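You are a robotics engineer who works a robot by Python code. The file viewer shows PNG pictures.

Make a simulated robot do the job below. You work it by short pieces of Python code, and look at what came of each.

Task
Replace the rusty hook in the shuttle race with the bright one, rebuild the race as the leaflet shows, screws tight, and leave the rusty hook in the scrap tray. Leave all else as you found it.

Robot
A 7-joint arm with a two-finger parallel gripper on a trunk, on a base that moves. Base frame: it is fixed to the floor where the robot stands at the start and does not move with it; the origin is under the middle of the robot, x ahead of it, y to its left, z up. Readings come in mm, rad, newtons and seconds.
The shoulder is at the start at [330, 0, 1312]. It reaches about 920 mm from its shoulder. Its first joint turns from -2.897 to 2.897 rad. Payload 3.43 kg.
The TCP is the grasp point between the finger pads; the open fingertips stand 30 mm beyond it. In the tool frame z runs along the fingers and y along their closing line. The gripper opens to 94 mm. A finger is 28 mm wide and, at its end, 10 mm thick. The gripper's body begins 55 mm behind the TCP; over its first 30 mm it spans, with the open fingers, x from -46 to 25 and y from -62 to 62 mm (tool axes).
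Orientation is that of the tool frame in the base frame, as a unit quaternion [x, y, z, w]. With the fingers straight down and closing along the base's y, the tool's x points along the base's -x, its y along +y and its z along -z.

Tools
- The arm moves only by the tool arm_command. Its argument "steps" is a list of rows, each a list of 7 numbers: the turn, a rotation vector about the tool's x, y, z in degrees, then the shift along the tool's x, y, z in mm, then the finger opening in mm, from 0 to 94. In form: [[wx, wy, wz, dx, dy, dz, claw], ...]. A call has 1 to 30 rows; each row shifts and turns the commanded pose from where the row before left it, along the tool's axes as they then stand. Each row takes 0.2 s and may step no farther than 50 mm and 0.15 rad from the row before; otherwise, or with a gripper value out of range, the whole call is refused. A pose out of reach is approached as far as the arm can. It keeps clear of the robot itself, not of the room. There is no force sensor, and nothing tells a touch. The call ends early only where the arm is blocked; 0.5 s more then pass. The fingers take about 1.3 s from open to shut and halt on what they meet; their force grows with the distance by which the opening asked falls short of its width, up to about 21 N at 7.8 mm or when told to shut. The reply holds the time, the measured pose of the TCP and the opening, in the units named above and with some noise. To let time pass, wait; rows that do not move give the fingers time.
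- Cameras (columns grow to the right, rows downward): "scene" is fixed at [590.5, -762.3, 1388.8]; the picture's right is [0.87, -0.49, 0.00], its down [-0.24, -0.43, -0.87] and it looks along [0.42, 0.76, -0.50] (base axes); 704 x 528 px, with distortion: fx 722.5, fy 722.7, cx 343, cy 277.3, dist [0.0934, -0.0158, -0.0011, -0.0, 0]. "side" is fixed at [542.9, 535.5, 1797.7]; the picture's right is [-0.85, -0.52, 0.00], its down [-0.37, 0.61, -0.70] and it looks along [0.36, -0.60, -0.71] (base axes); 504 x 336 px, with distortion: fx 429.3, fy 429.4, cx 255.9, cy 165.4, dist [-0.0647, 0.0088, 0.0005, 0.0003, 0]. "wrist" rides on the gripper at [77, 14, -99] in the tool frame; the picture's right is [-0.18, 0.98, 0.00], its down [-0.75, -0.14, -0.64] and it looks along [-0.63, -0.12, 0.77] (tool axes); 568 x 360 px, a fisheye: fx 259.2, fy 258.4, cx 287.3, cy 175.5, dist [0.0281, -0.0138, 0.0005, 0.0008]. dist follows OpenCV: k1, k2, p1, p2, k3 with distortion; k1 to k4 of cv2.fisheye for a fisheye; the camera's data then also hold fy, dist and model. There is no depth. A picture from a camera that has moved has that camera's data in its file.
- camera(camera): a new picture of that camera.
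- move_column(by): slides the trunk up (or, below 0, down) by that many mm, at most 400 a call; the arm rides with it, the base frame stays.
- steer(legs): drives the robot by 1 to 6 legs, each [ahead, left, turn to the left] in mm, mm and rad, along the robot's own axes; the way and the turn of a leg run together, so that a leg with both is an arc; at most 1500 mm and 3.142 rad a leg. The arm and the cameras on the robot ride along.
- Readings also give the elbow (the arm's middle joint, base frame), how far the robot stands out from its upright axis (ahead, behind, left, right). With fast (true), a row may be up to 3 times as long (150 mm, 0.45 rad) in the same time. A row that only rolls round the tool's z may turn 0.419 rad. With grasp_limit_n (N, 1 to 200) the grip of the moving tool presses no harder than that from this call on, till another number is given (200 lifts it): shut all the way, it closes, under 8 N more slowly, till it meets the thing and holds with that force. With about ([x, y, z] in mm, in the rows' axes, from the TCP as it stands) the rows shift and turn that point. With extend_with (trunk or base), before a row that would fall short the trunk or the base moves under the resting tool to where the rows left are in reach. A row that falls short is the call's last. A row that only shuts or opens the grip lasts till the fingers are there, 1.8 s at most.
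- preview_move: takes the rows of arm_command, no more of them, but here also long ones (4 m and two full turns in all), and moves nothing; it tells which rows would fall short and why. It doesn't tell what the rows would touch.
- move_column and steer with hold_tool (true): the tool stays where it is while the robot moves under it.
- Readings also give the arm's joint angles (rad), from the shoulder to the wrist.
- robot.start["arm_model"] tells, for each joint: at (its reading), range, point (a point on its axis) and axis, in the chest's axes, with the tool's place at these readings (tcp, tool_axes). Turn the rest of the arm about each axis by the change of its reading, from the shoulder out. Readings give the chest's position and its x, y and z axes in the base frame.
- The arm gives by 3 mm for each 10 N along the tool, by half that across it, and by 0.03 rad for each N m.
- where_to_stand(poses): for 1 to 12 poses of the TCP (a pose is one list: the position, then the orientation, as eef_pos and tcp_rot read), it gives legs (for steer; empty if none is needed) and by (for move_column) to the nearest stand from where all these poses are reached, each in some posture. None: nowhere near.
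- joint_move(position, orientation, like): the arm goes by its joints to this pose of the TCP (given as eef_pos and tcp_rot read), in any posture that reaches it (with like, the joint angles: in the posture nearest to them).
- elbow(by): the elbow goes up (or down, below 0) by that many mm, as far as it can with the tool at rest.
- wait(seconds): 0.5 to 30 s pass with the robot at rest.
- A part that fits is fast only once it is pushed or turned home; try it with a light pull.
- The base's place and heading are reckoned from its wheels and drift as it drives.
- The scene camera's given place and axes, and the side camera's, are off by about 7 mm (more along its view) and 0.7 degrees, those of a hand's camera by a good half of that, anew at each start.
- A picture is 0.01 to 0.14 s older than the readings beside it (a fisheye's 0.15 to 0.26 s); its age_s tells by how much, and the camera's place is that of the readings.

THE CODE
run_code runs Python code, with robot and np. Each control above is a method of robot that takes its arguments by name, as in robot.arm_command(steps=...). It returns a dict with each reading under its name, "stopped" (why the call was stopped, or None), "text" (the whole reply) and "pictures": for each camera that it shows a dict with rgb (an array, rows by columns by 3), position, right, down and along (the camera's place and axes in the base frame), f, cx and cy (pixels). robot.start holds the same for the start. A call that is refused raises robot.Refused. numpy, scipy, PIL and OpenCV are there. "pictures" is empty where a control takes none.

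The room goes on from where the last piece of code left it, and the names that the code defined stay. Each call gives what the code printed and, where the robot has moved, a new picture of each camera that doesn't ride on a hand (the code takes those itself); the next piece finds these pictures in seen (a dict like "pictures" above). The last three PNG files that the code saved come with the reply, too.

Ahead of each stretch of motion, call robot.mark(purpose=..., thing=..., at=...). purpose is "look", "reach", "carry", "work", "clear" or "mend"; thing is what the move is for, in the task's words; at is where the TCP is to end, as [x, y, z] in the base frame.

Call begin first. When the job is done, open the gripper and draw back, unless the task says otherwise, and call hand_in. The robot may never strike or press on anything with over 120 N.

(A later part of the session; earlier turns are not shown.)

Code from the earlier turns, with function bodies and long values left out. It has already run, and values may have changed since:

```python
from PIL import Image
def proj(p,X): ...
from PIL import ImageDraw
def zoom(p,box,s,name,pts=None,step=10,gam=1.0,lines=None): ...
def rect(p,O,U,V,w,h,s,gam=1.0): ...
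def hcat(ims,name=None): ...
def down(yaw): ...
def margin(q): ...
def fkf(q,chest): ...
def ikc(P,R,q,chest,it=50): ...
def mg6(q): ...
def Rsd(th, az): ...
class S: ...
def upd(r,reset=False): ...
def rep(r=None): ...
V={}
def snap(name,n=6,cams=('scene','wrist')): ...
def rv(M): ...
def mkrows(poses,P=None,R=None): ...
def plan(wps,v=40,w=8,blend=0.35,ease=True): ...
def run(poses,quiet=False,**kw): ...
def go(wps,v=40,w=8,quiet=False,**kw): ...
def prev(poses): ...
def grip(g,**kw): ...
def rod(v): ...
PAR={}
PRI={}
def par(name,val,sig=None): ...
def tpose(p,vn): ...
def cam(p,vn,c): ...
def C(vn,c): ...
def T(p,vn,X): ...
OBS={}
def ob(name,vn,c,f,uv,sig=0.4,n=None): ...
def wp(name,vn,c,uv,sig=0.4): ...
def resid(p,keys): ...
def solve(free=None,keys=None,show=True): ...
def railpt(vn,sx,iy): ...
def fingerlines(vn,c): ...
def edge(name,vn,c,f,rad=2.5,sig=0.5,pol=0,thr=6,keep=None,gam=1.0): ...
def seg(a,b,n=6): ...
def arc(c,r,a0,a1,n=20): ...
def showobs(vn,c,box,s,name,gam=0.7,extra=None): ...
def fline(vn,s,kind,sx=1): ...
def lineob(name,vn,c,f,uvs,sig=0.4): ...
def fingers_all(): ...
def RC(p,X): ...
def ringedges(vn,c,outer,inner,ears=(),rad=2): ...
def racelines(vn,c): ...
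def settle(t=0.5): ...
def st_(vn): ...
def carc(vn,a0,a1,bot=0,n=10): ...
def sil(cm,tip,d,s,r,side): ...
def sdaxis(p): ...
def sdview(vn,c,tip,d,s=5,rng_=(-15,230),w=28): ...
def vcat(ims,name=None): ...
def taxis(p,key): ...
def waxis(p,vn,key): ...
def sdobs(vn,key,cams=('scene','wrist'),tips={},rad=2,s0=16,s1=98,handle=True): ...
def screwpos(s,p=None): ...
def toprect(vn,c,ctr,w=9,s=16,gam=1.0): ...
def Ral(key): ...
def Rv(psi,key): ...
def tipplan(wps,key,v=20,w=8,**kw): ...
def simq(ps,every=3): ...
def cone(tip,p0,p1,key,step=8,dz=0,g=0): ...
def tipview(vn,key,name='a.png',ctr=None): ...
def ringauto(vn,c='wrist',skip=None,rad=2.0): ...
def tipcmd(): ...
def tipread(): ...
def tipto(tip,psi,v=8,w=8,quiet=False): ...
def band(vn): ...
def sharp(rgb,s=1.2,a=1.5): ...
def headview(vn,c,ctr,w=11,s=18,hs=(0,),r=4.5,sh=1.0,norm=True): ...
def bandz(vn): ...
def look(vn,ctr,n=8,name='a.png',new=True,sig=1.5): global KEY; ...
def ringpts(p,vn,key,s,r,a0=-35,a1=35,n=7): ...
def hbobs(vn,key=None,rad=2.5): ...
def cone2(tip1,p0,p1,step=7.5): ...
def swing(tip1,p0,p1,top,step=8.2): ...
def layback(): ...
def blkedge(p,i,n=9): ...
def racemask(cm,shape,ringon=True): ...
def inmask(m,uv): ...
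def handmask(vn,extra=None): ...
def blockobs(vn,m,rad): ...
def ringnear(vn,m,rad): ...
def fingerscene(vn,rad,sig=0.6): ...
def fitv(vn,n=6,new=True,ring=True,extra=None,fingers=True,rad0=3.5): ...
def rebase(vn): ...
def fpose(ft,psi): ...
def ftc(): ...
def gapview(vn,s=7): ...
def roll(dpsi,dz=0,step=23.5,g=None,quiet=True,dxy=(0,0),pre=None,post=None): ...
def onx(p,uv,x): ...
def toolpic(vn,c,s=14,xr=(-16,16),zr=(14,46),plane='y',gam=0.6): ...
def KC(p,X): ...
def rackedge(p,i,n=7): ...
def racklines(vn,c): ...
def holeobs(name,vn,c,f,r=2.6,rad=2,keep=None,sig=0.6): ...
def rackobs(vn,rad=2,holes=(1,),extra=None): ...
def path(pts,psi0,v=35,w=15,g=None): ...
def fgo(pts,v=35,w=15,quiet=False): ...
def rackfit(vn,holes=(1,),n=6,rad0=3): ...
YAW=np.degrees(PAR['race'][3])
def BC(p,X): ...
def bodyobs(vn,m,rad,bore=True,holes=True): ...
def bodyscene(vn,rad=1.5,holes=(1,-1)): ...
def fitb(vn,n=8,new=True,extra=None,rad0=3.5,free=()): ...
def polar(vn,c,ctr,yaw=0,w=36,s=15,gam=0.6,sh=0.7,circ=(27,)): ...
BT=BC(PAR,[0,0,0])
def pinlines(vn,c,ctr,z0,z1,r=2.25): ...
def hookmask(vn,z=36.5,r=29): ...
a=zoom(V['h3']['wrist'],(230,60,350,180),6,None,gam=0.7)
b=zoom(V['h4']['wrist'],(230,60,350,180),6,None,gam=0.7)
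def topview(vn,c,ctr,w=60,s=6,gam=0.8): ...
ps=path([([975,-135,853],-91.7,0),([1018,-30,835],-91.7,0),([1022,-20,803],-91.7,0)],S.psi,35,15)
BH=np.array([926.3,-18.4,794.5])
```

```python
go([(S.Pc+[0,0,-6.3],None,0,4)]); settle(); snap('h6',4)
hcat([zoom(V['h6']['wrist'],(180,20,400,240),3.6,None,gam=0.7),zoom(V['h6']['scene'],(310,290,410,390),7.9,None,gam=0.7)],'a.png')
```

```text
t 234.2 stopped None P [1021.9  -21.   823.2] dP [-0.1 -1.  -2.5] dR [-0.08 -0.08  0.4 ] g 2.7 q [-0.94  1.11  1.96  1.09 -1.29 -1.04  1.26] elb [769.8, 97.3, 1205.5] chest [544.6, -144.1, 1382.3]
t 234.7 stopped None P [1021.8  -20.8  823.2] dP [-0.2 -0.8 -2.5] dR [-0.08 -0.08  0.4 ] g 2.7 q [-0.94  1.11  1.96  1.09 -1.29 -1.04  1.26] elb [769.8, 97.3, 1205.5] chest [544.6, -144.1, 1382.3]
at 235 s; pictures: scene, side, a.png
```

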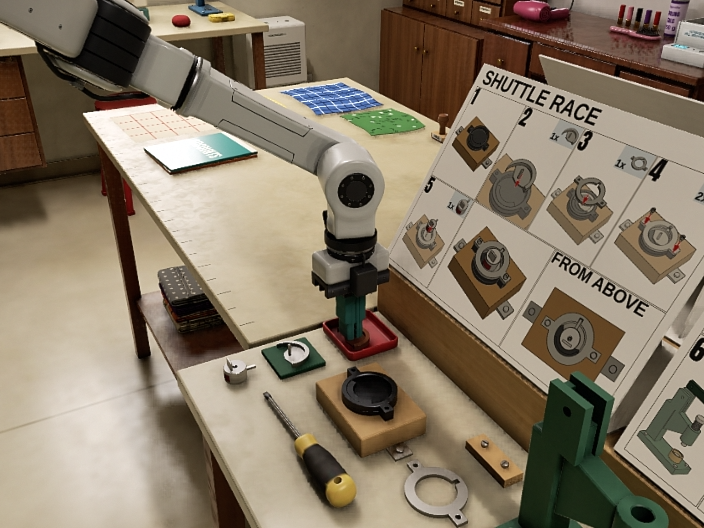

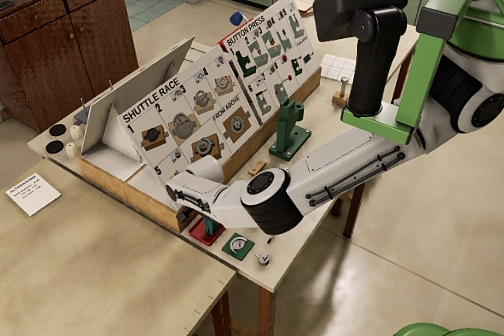

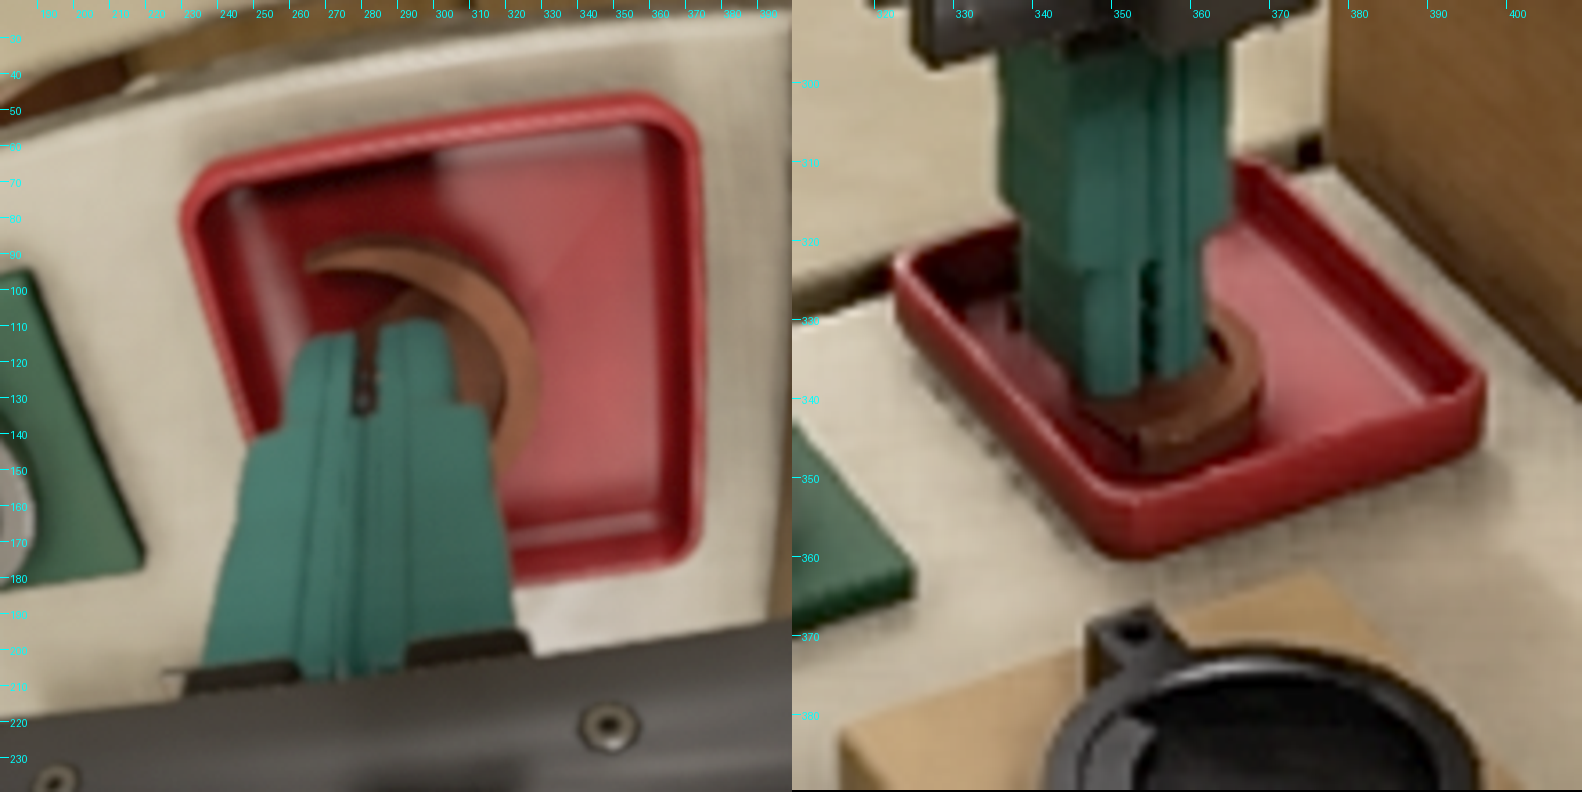

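```python
robot.mark(purpose="clear",thing="rusty hook",at=[1022,-20,848])
grip(14,quiet=True)
p0=ftc()
fgo([(p0+[0,0,21],-91.7,16,15)],quiet=True)
robot.mark(purpose="reach",thing="bright hook",at=[926.3,-18.4,828])
fgo([([940,-17.8,821],-91.7,18),([926.3,-17.5,813],-91.7,18,15)],v=35); settle()
snap('b1',8); par('e_b1',np.zeros(6),[1.5,1.5,1.5,.004,.004,.004])
hcat([zoom({'rgb':sharp(V['b1']['wrist']['rgb'],1.3,0.8)},(210,50,360,200),5.3,None,gam=0.7),zoom(V['b1']['scene'],(250,300,400,400),5.3,None,gam=0.7,lines=fingerlines('b1','scene'))],'a.png')
hcat([polar('b1','wrist',BH,0,w=36,s=11,gam=0.8),polar('b1','scene',BH,0,w=36,s=11,gam=1)],'b.png')
```

```text
t 239.0 stopped None P [926.7 -18.5 841. ] dP [ 0.4 -1.  -2. ] dR [-0.08  0.24  0.4 ] g 17.7 q [-1.17  1.19  2.12  1.5  -1.16 -1.04  1.04] elb [708.0, 153.9, 1228.4] chest [546.7, -143.0, 1382.8]
t 239.5 stopped None P [926.7 -18.5 840.9] dP [ 0.4 -1.  -2.1] dR [-0.08  0.24  0.4 ] g 17.7 q [-1.17  1.19  2.12  1.5  -1.17 -1.04  1.04] elb [708.0, 153.9, 1228.4] chest [546.7, -143.0, 1382.8]
at 240 s; pictures: scene, side, a.png, b.png
```

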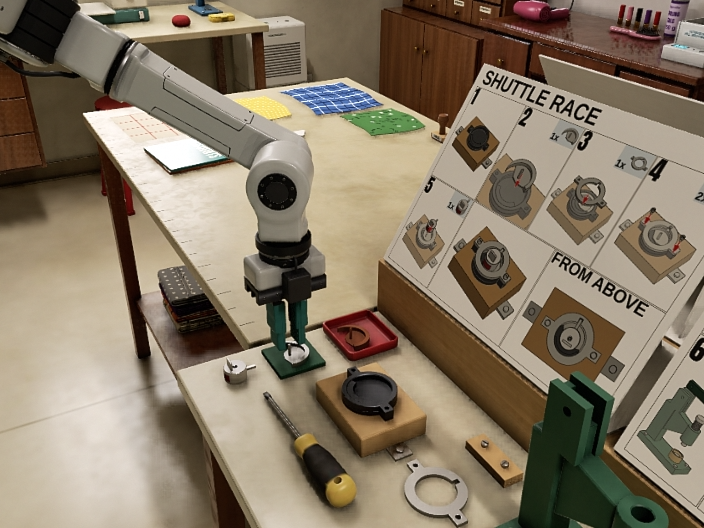

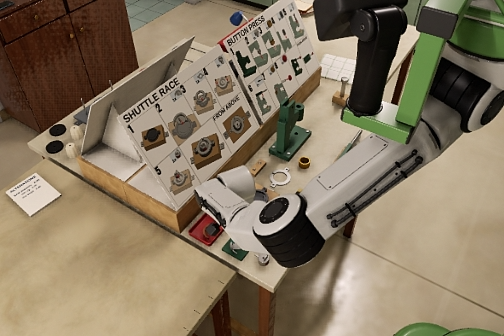

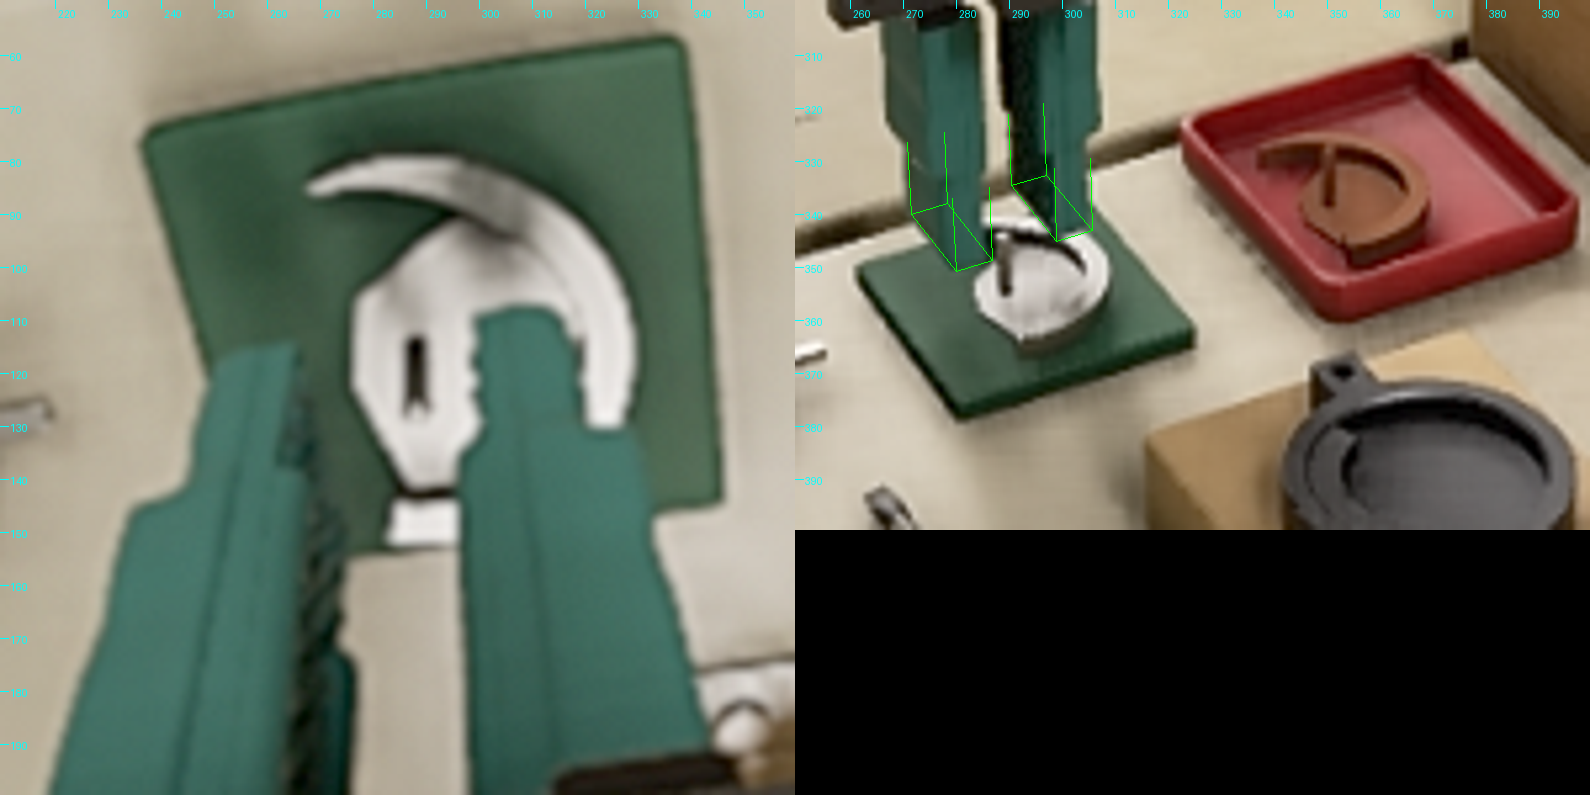

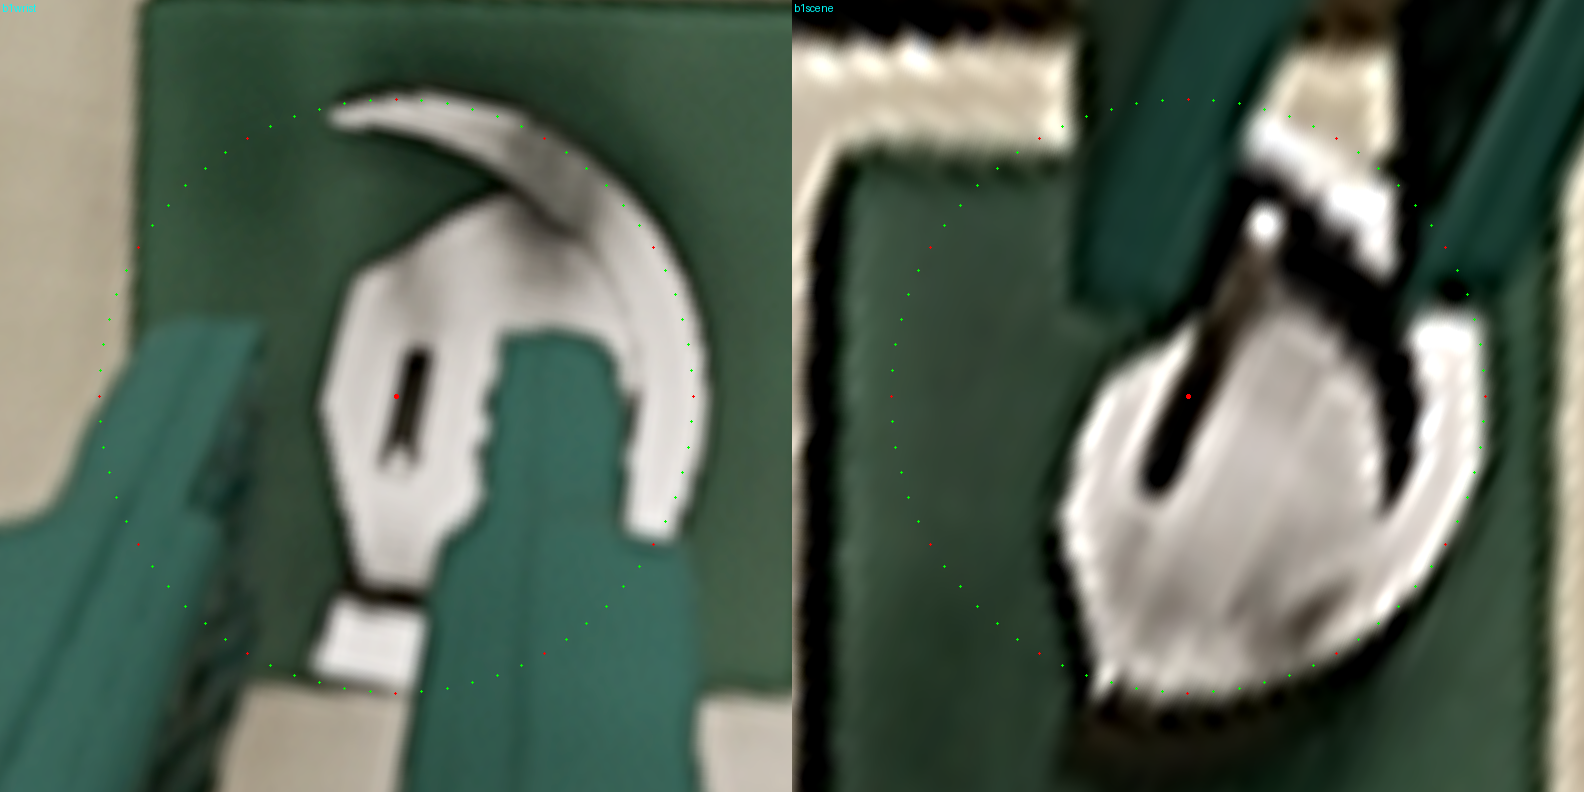

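```python
def HF(p,key,X,vn=None):
    h=p[key]; X=np.array(X,float)
    if key.startswith('ih'):   # in-hand: params in tool frame
        Y=(X@(rod(h[3:])@RH0).T)+h[:3]; return T(p,vn,Y)
    return X@(rod([h[3],h[4],0])@rod([0,0,h[5]])).T+h[:3]
RH0=down(-90).T     # hook axes in the tool frame when psi=-90 and hook yaw 0
pol_=lambda r,a,z=0:np.c_[r*np.cos(np.radians(a)),r*np.sin(np.radians(a)),z+0*np.array(a,float)]
par('hdim',[26.7,20.7,-109,108,-6.5,25.7],[.5,.5,2,2,1.5,.7])
par('hweb',[-4.9,9.2,7.3,17.2,-7.4,-3.5],[2]*6)
def rin(p,a):
    d=p['hdim']; a=np.array(a,float); return d[1]+np.clip((a-62)/(d[3]-62),0,1)*(d[5]-d[1])
def hooklines(vn,c,key):
    d=PAR['hdim']; w=PAR['hweb']; a=np.linspace(d[2],d[3],50)
    L=[np.r_[pol_(d[0],a),pol_(rin(PAR,a[::-1]),a[::-1]),pol_(d[0],a[:1])],np.array([[w[2],w[3],d[4]],[w[0],w[1],d[4]],[w[4],w[5],d[4]]]),pol_(1.8,np.arange(0,361,30),12.1),pol_(1.8,np.arange(0,361,30),d[4])]
    return [proj(C(vn,c),HF(PAR,key,l,vn)) for l in L]
par('hkR',list(BT)+[0,0,np.radians(YAW)],[.5,.5,.5,.005,.005,.05])
par('hkB',list(BH)+[0,0,np.radians(-1)],[2,2,2,.005,.005,.05])
PAR['e_b1'][:3]=[-1.3,-0.5,0]
def hv(vn,key,box=(230,65,345,165),s=6.8,c='wrist',lines=True): return zoom({'rgb':sharp(V[vn][c]['rgb'],1.3,0.6)},box,s,None,gam=0.7,lines=hooklines(vn,c,key) if lines else None)
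hcat([hv('h1','hkR'),hv('b1','hkB')],'a.png')
hcat([hv('h2','hkR'),hv('s6','hkB',(365,60,480,160))],'b.png')
```

```text
at 240 s; pictures: a.png, b.png
```

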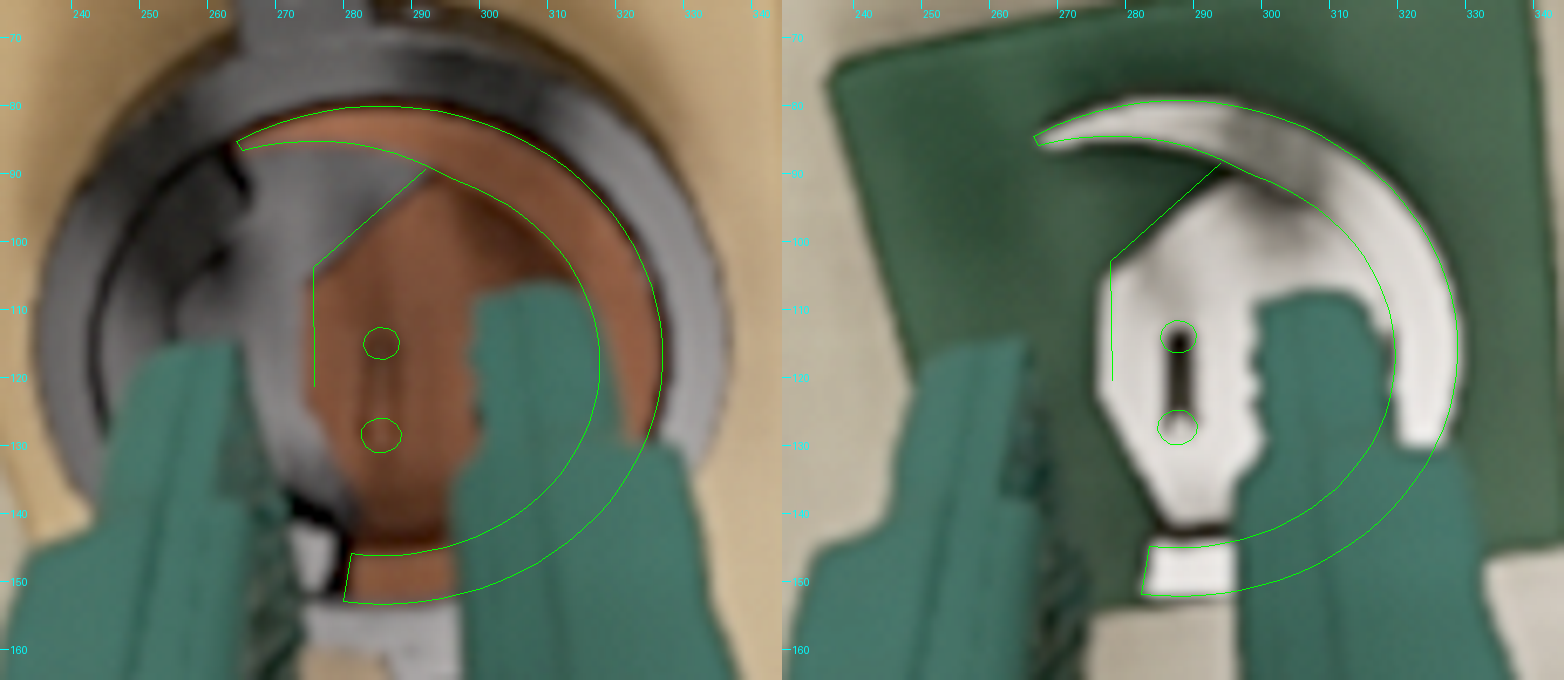

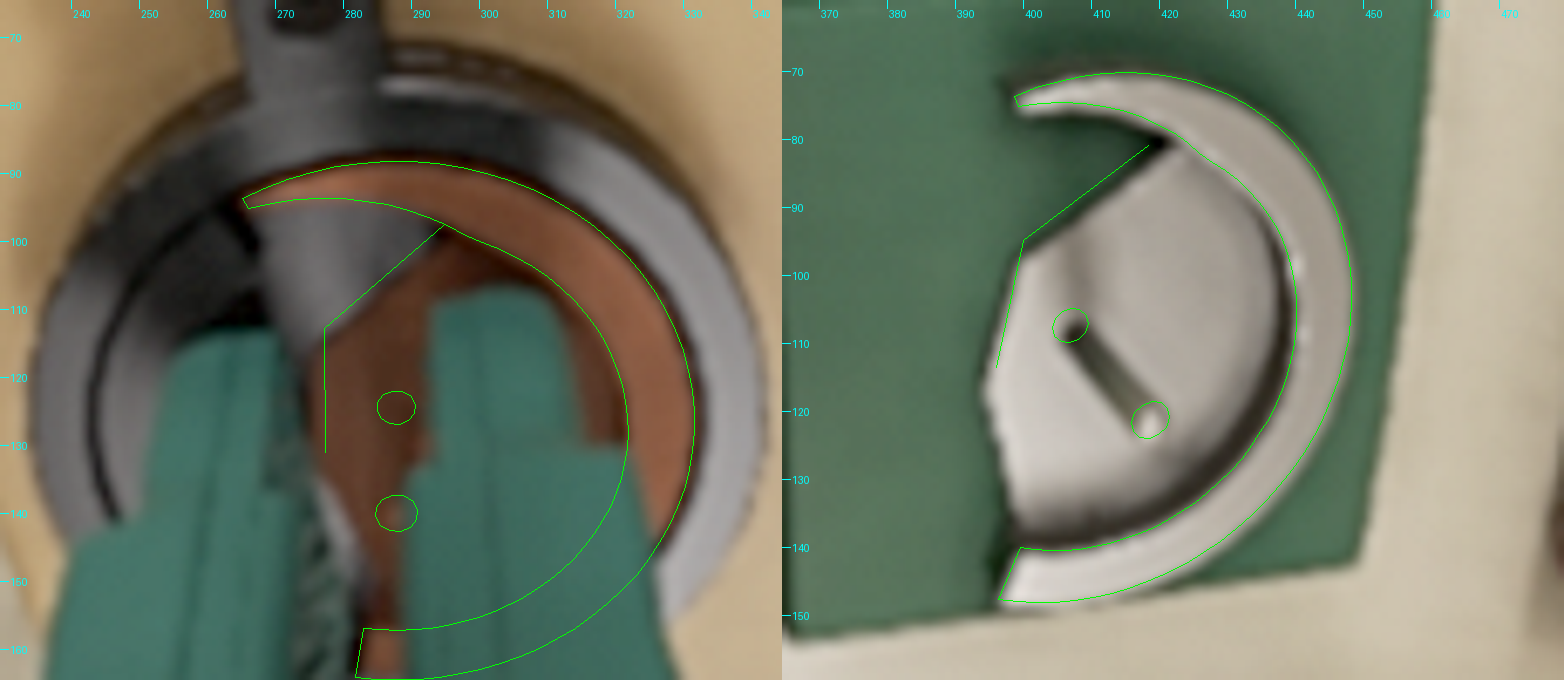

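```python
def hookobs(vn,key,m,rad,c='wrist',outer=True,sig=0.5):
    cm=C(vn,c); O=HF(PAR,key,[[0,0,0]],vn)[0]; ex=HF(PAR,key,[[1,0,0]],vn)[0]-O; ey=HF(PAR,key,[[0,1,0]],vn)[0]-O
    d=cm['position']-O; az=np.degrees(np.arctan2(d@ey,d@ex)); dif=lambda a,b:np.abs((a-b+180)%360-180)
    def E(name,fx,keep=None,sg=sig,thr=5):
        f=lambda p:HF(p,key,fx(p),vn); k=np.ones(len(f(PAR)),bool) if m is None else ~inmask(m,proj(cm,f(PAR)))
        edge(name,vn,c,f,rad,sg,keep=k if keep is None else k&keep,thr=thr,gam=0.7)
    a=np.arange(-104,100,6.)
    E('hko',lambda p:pol_(p['hdim'][0],a),None if outer=='all' else dif(a,az)>70)
    E('hki',lambda p:pol_(rin(p,a),a),dif(a,az)<85)
    r=np.linspace(21.6,25.8,4); E('hkh',lambda p:pol_(r,p['hdim'][2]+0*r))
    s=np.linspace(.15,.8,7)[:,None]
    E('hkw1',lambda p:np.c_[p['hweb'][0:2]*(1-s)+p['hweb'][2:4]*s,np.full(7,p['hdim'][4])])
    E('hkw2',lambda p:np.c_[p['hweb'][0:2]*(1-s)+p['hweb'][4:6]*s,np.full(7,p['hdim'][4])])
    r2=np.array([25.6,25.9,26.2]); E('hkp',lambda p:pol_(r2,p['hdim'][3]+0*r2),sg=0.9)
par('hdim',[26.7,20.4,-109,108,-6.5,25.2],[.5,.5,2,2,1.0,.7]); par('hweb',[-5.4,8.0,7.3,16.2,-8.2,-4.5],[2]*6)
for rad in(2.5,1.6,1.3):
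    for vn,key in(('h1','hkR'),('h2','hkR'),('b1','hkB'),('s6','hkB')): hookobs(vn,key,handmask(vn),rad,outer='all' if key=='hkR' else True)
    fingerscene('b1',2); 
    ks=[k for k in OBS if k[0][:2]=='hk' or k[1]=='b1']
    solve(['hdim','hweb','hkR','hkB','e_b1'],ks,show=rad<1.4)
hcat([hv('h1','hkR'),hv('b1','hkB')],'a.png')
hcat([showobs('h1','wrist',(230,65,345,165),6.8,None),showobs('b1','wrist',(230,65,345,165),6.8,None)],'b.png')
hcat([hv('b1','hkB',(262,325,322,385),13,'scene'),showobs('b1','scene',(262,325,322,385),13,None)],'c.png')
P,R=tpose(PAR,'b1'); ft=P+R@[0,0,30.]; print('ft',ft,'hook',PAR['hkB'][:3],'true-cmd',ft-ftc())
```

```text
rms 0.89
hdim (array([  26.78,   20.43, -109.12]), array([6345.27, -294.43, 1492.91])) +- [0.11 0.13 1.08]
hweb (array([-6.95,  8.49,  6.3 ]), array([1001.42, -556.7 , -234.83])) +- [0.31 0.35 1.75]
hkR (array([ 963.22, -169.41,  823.82]), array([ 0.  , -0.11, -2.5 ])) +- [0.13 0.25 0.49]
hkB (array([927.93, -20.2 , 792.59]), array([ 0.08,  0.36, -3.25])) +- [0.23 0.23 0.41]
e_b1 (array([-0.86, -0.92, -0.04]), array([-0.07, -0.36,  0.01])) +- [0.21 0.23 0.33]
ft [925.9  -19.5  810.87] hook [927.93 -20.2  792.59] true-cmd [-0.4  -2.   -2.13]
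at 240 s; pictures: a.png, b.png, c.png
```

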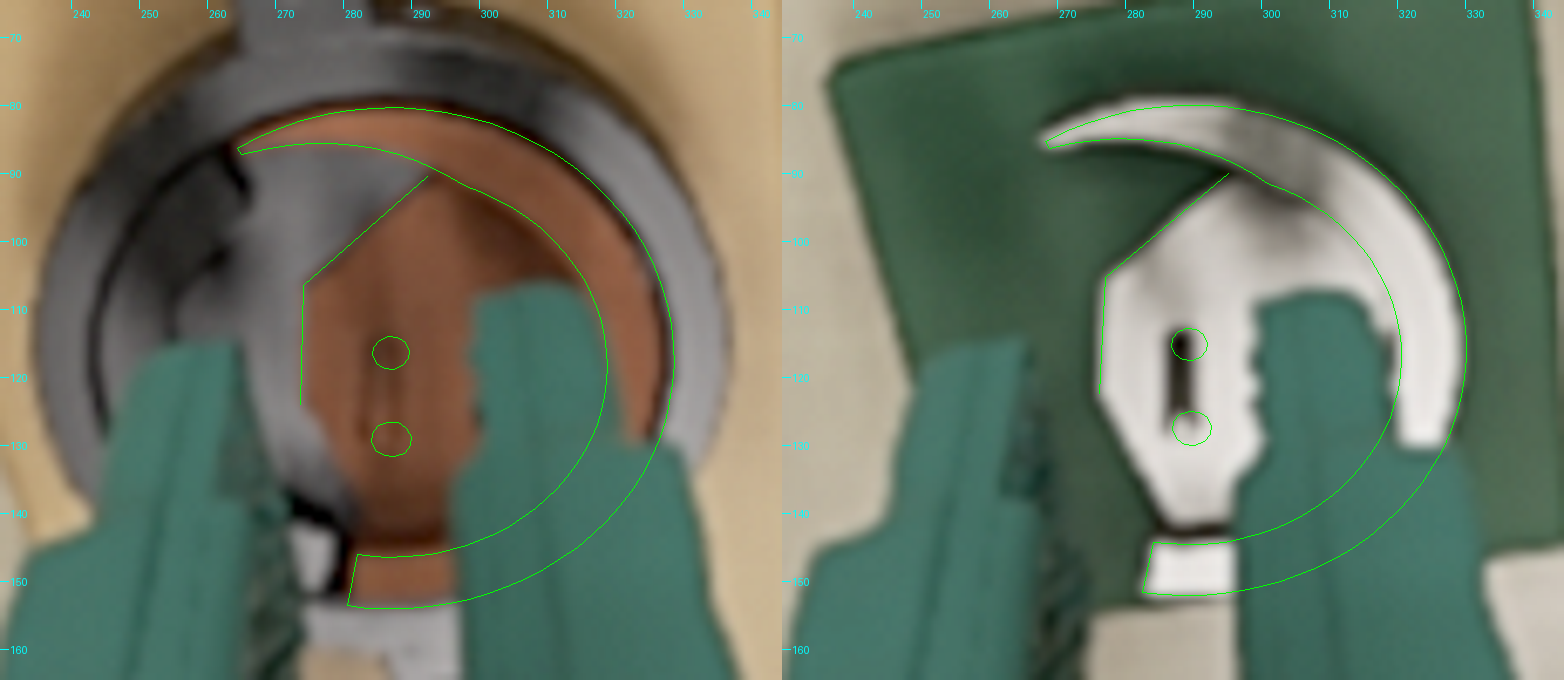

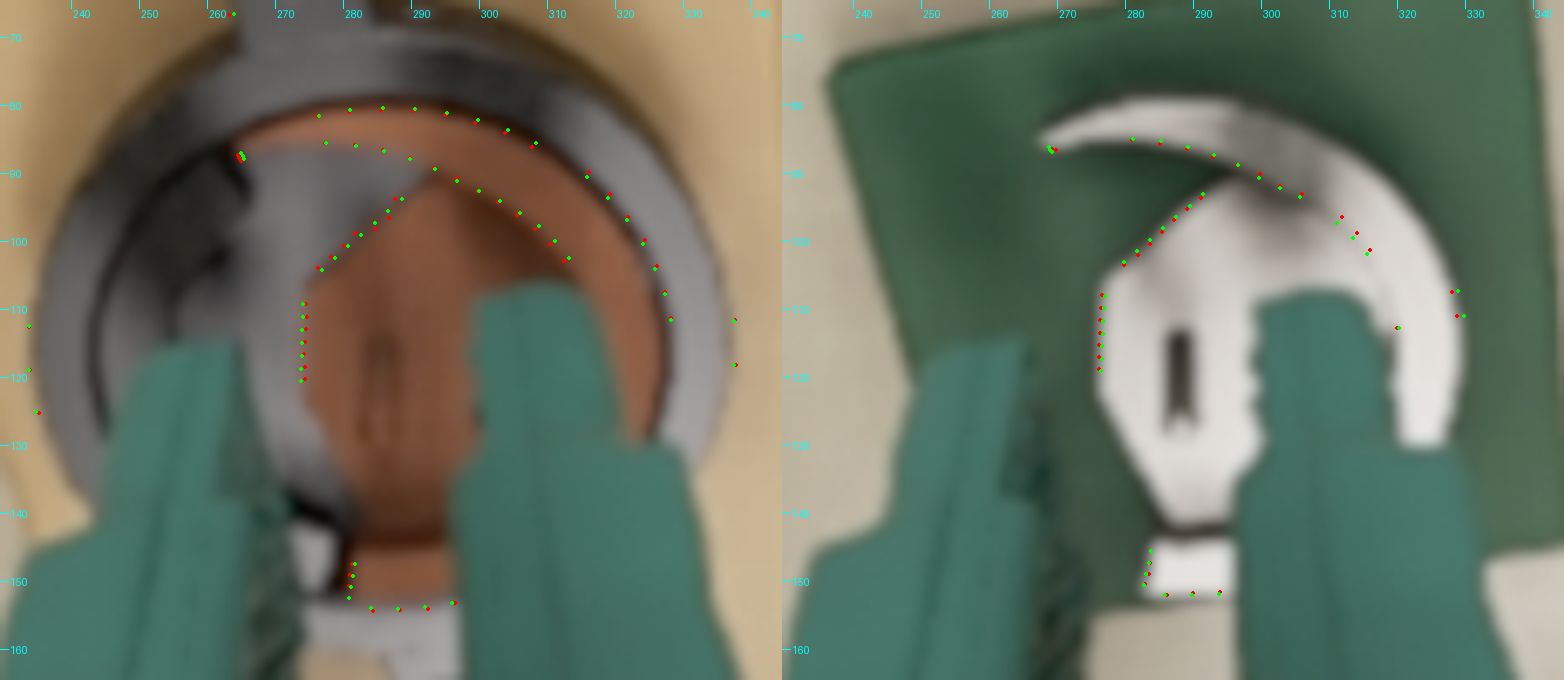

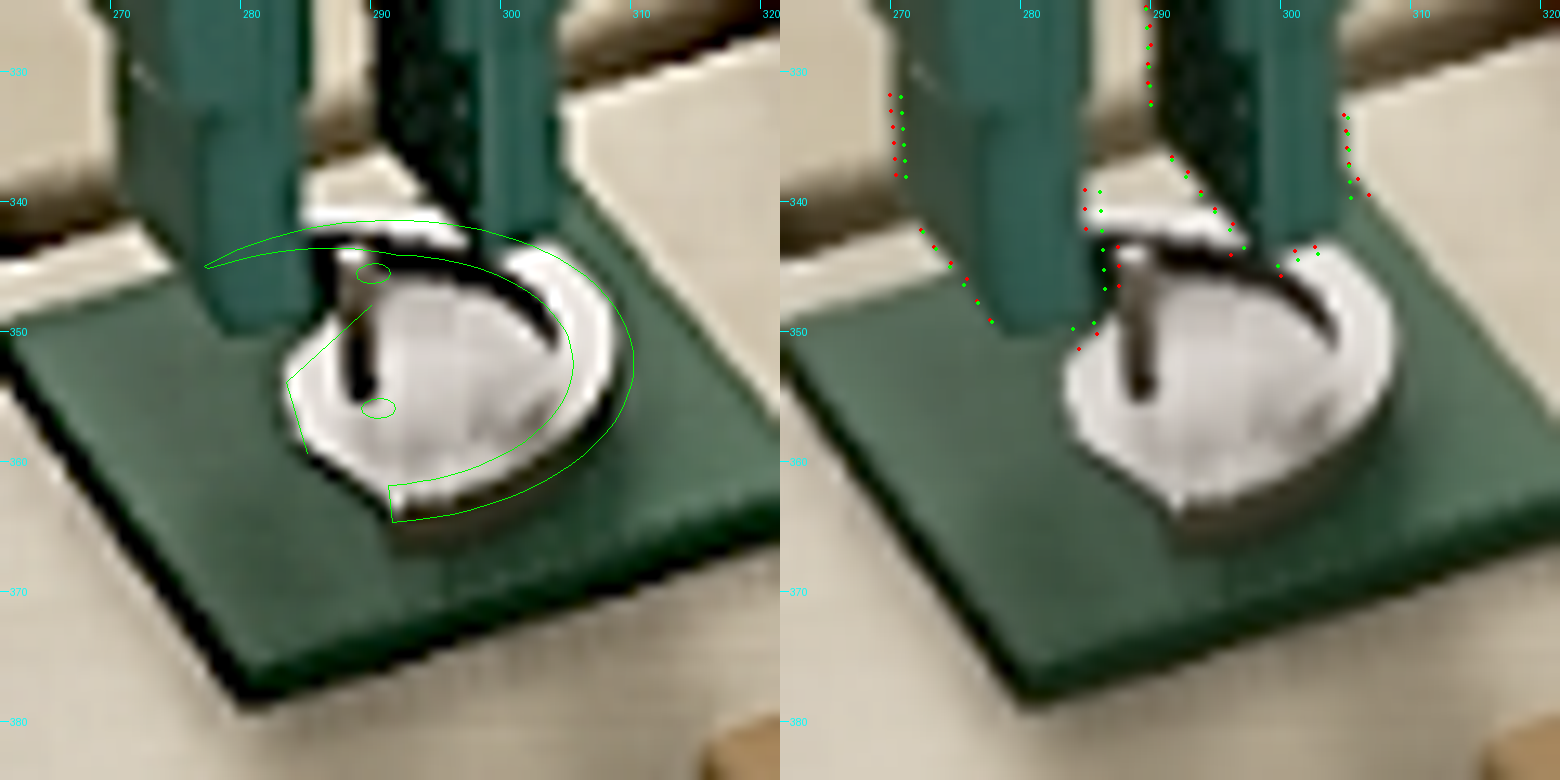

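```python
def hookobs(vn,key,m,rad,c='wrist',sig=0.5,inner=85,web=True):
    cm=C(vn,c); O=HF(PAR,key,[[0,0,0]],vn)[0]; ex=HF(PAR,key,[[1,0,0]],vn)[0]-O; ey=HF(PAR,key,[[0,1,0]],vn)[0]-O
    d=cm['position']-O; az=np.degrees(np.arctan2(d@ey,d@ex)); dif=lambda a,b:np.abs((a-b+180)%360-180)
    def E(name,fx,keep=None,sg=sig,thr=5,pol=0):
        f=lambda p:HF(p,key,fx(p),vn); k=np.ones(len(f(PAR)),bool) if m is None else ~inmask(m,proj(cm,f(PAR)))
        edge(name,vn,c,f,rad,sg,keep=k if keep is None else k&keep,thr=thr,gam=0.7,pol=pol)
    a=np.arange(-104,100,6.)
    E('hko',lambda p:pol_(p['hdim'][0],a),pol=1)
    E('hki',lambda p:pol_(rin(p,a),a),dif(a,az)<inner,sg=sig*1.5)
    r=np.linspace(21.6,25.8,4); E('hkh',lambda p:pol_(r,p['hdim'][2]+0*r))
    s=np.linspace(.15,.8,7)[:,None]
    if web:
        E('hkw1',lambda p:np.c_[p['hweb'][0:2]*(1-s)+p['hweb'][2:4]*s,np.full(7,p['hdim'][4])])
        E('hkw2',lambda p:np.c_[p['hweb'][0:2]*(1-s)+p['hweb'][4:6]*s,np.full(7,p['hdim'][4])])
    r2=np.array([25.6,25.9,26.2]); E('hkp',lambda p:pol_(r2,p['hdim'][3]+0*r2),sg=0.9)
par('hdim',[26.6,20.4,-109,108.5,-6.3,25.5],[.3,.5,2,2,1.0,.7]); par('hweb',[-6.0,8.3,6.5,17.2,-8.8,-4.5],[2]*6); par('hpin',[11.8],[1])
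par('hkR',list(BT)+[0,0,np.radians(YAW)],[.5,.5,.2,.005,.005,.005]); par('hkB',list(BH)+[0,0,np.radians(-2)],[2,2,2,.005,.005,.05]); PAR['e_b1'][:]=[-1.3,-0.5,0,0,0,0]
def pinob(vn,c,key,top,base=None):
    ob('hkpt',vn,c,lambda p:HF(p,key,[[0,0,p['hpin'][0]]],vn),top,0.3)
    if base is not None: ob('hkpb',vn,c,lambda p:HF(p,key,[[0,0,p['hdim'][4]]],vn),base,0.3,n=np.array([[1.,0]]))
pinob('h1','wrist','hkR',(285.2,129.0),(285.5,116)); pinob('b1','wrist','hkB',(287.9,127.8),(287.9,114.3)); pinob('b1','scene','hkB',(288.4,344.2),(289.2,354.5)); pinob('s6','wrist','hkB',(418.3,122))
for rad in(2.2,1.6,1.3):
    for vn,key in(('h1','hkR'),('h2','hkR'),('b1','hkB'),('s6','hkB')): hookobs(vn,key,handmask(vn),rad)
    hookobs('h5','hkB',None,rad,'scene',inner=0,web=False)
    fingerscene('b1',2)
    ks=[k for k in OBS if k[0][:2]=='hk' or k[1]=='b1']
    solve(['hdim','hweb','hpin','hkR','hkB','e_b1'],ks,show=False)
for k in ['hdim','hweb','hpin','hkR','hkB','e_b1']: print(k,PAR[k],S.sd[k])
print(np.degrees(PAR['hkR'][3:]),np.degrees(PAR['hkB'][3:]))
hcat([hv('h1','hkR'),hv('b1','hkB')],'a.png')
hcat([hv('h5','hkB',(262,325,322,385),13,'scene'),hv('s6','hkB',(365,60,480,160))],'c.png')
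P,R=tpose(PAR,'b1'); ft=P+R@[0,0,30.]; print('ft',ft,'hook',PAR['hkB'][:3],'true-cmd',ft-ftc())
```

```text
hdim [  26.67   20.9  -107.61  108.53   -5.71   25.38] [0.07 0.12 0.46 0.5  0.34 0.26]
hweb [-5.86  7.92  7.03 16.41 -8.82 -4.51] [0.26 0.33 1.7  1.14 0.52 1.95]
hpin [12.18] [0.23]
hkR [ 962.04 -169.37  822.92    0.     -0.     -0.03] [0.08 0.12 0.21 0.   0.   0.  ]
hkB [926.47 -18.93 794.47   0.    -0.    -0.04] [0.11 0.08 0.14 0.   0.   0.01]
e_b1 [-1.16 -0.82  0.37  0.   -0.   -0.  ] [0.16 0.21 0.33 0.   0.   0.  ]
[ 0.07 -0.14 -1.71] [ 0.06 -0.26 -2.42]
ft [925.41 -19.36 811.27] hook [926.47 -18.93 794.47] true-cmd [-0.89 -1.86 -1.73]
at 240 s; pictures: a.png, c.png
```

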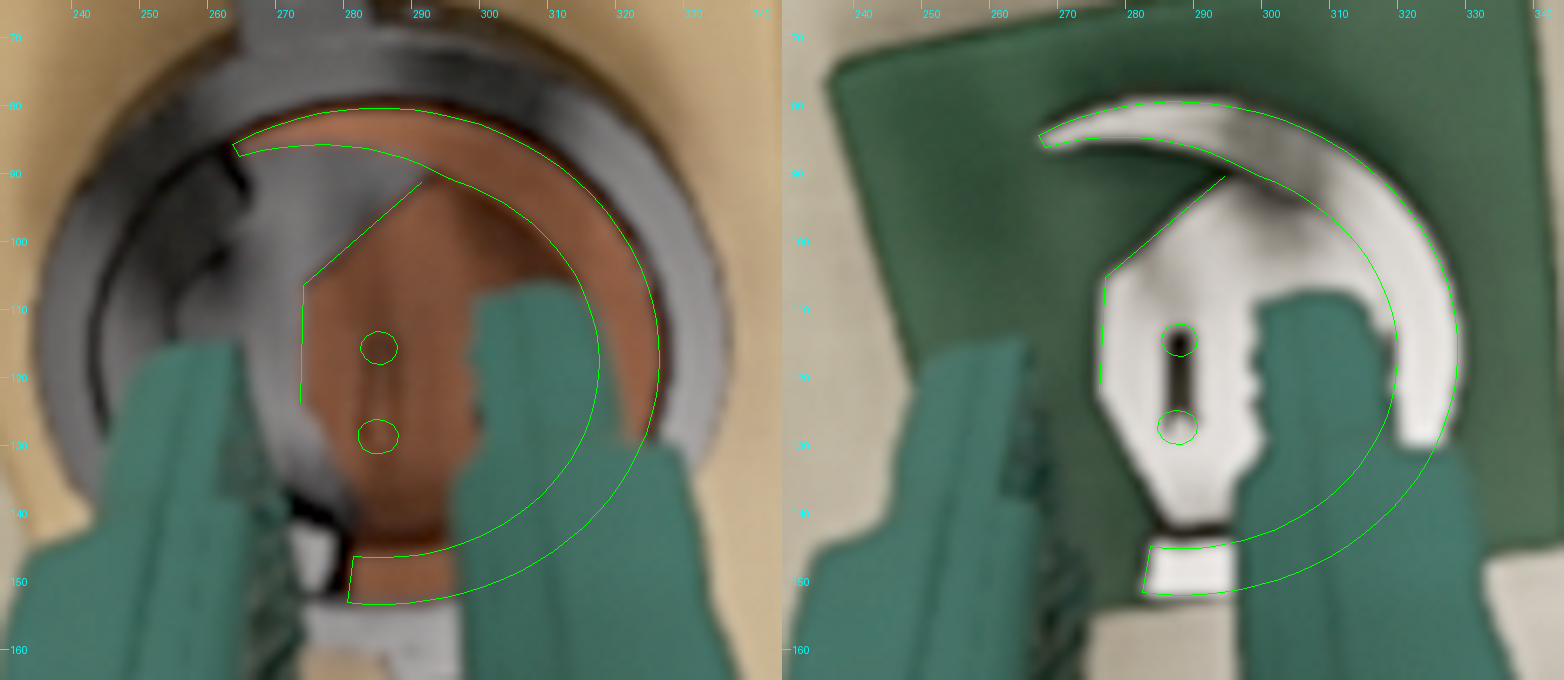

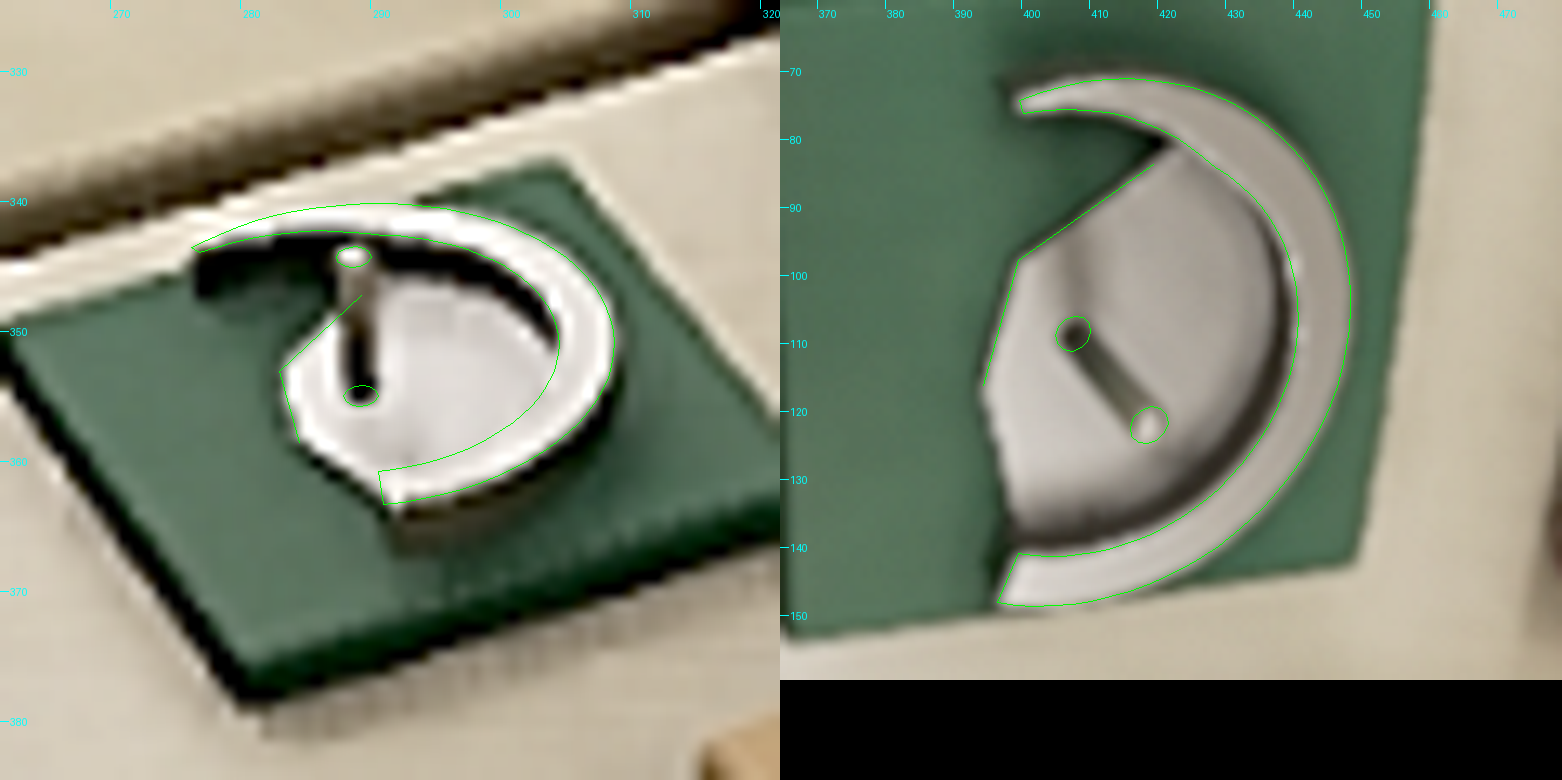

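```python
def fith(vn,key='hkB',n=8,new=True,e0=None):
    if new: snap(vn,n)
    par('e_'+vn,np.zeros(6),[1.5,1.5,1.5,.004,.004,.004]); PAR['e_'+vn][:3]=[-1,-0.7,0.4] if e0 is None else e0
    for k in [k for k in OBS if k[1]==vn]: del OBS[k]
    for rad in (3,2,1.4):
        hookobs(vn,key,handmask(vn),rad); fingerscene(vn,min(rad,2)); solve(['e_'+vn],[k for k in OBS if k[1]==vn],show=False)
    P,R=tpose(PAR,vn); ft=P+R@[0,0,30.]; S.off=ft-(V[vn]['Pc']+V[vn]['Rc']@[0,0,30.]); print(vn,'ft',ft,'rel hook',ft-PAR[key][:3],'+-',S.sd['e_'+vn][:3],'true-cmd',S.off); return ft
fgo([(ftc()+[1.3,0.4,-5],-91.7,14),(ftc()+[1.3,0.4,-14],-91.7,12)],v=8); settle()
ft=fith('b2')
hcat([hv('b2','hkB'),zoom(V['b2']['scene'],(262,325,322,385),11.3,None,lines=fingerlines('b2','scene'))],'a.png')
```

```text
t 240.6 stopped None P [928.2 -17.9 828.6] dP [ 0.6 -0.8 -0.4] dR [-0.08  0.24  0.4 ] g 12.8 q [-1.16  1.16  2.12  1.46 -1.16 -1.03  1.06] elb [707.5, 146.6, 1216.3] chest [546.7, -143.0, 1382.8]
t 241.1 stopped None P [928.  -17.9 828.7] dP [ 0.4 -0.8 -0.3] dR [-0.08  0.24  0.4 ] g 12.8 q [-1.16  1.16  2.12  1.46 -1.16 -1.03  1.06] elb [707.5, 146.6, 1216.3] chest [546.7, -143.0, 1382.8]
b2 ft [926.58 -18.38 798.42] rel hook [0.11 0.54 3.95] +- [0.15 0.16 0.27] true-cmd [-1.02 -1.28 -0.58]
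at 241 s; pictures: scene, side, a.png
```

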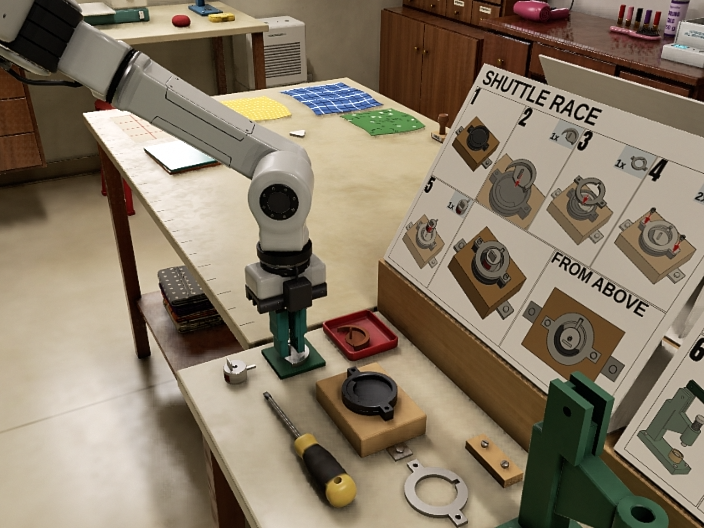

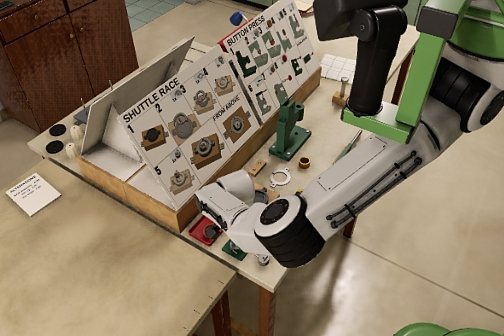

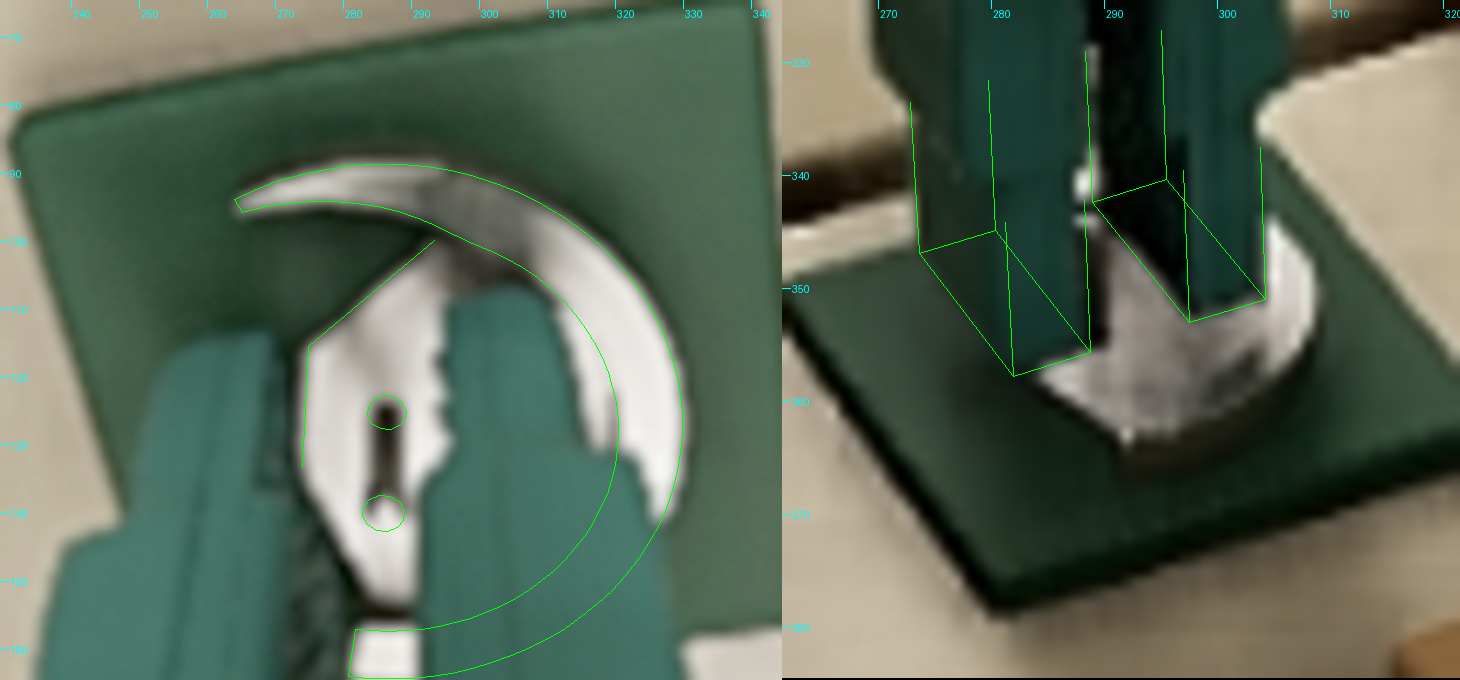

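```python
run([(S.Pc+[0,-0.3,-1.0],S.Rc,10),(S.Pc+[0,-0.3,-1.0],S.Rc,0)]); settle()
snap('b3',8); par('e_b3',np.zeros(6),[1.5,1.5,1.5,.004,.004,.004])
def fitih(vn,key,init=None,scene=False,rads=(3,2,1.3)):
    h0=np.array([0,0,33.3,0,0,0.]) if init is None else PAR[init].copy()
    par(key,h0,[1.5,0.25,1.0,.01,.01,.1]); PRI[key][0][1]=0
    for k in [k for k in OBS if k[1]==vn and k[0][:2]=='hk']: del OBS[k]
    for rad in rads:
        hookobs(vn,key,handmask(vn),rad)
        solve([key],[k for k in OBS if k[1]==vn and k[0][:2]=='hk'],show=False)
    h=PAR[key]; print(key,h[:3],np.degrees(h[3:]),'+-',S.sd[key][:3],np.degrees(S.sd[key][3:]))
fitih('h3','ihR3'); fitih('h4','ihR4'); fitih('b3','ihB3')
hcat([hv('h3','ihR3'),hv('b3','ihB3')],'a.png')
hcat([hv('h3','ihR3',lines=False),hv('b3','ihB3',lines=False)],'b.png')
```

```text
t 241.8 stopped None P [928.3 -17.2 825.9] dP [ 0.7  0.2 -2.1] dR [-0.08  0.24  0.4 ] g 2.7 q [-1.16  1.16  2.12  1.45 -1.16 -1.02  1.06] elb [708.1, 147.1, 1215.6] chest [546.7, -143.0, 1382.8]
t 242.3 stopped None P [928.4 -17.2 825.9] dP [ 0.8  0.2 -2.1] dR [-0.08  0.24  0.4 ] g 2.6 q [-1.16  1.16  2.12  1.45 -1.16 -1.02  1.06] elb [708.1, 147.1, 1215.6] chest [546.7, -143.0, 1382.8]
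ihR3 [-0.38 -0.57 34.11] [0.11 0.17 1.17] +- [0.39 0.1  0.89] [0.54 0.55 0.73]
ihR4 [-0.01 -0.3  33.46] [-0.01  0.28  1.25] +- [0.43 0.18 0.95] [0.57 0.59 0.81]
ihB3 [-0.6   0.08 32.33] [-0.31 -0.24  0.53] +- [0.41 0.11 0.9 ] [0.56 0.55 0.75]
at 242 s; pictures: scene, side, a.png, b.png
```

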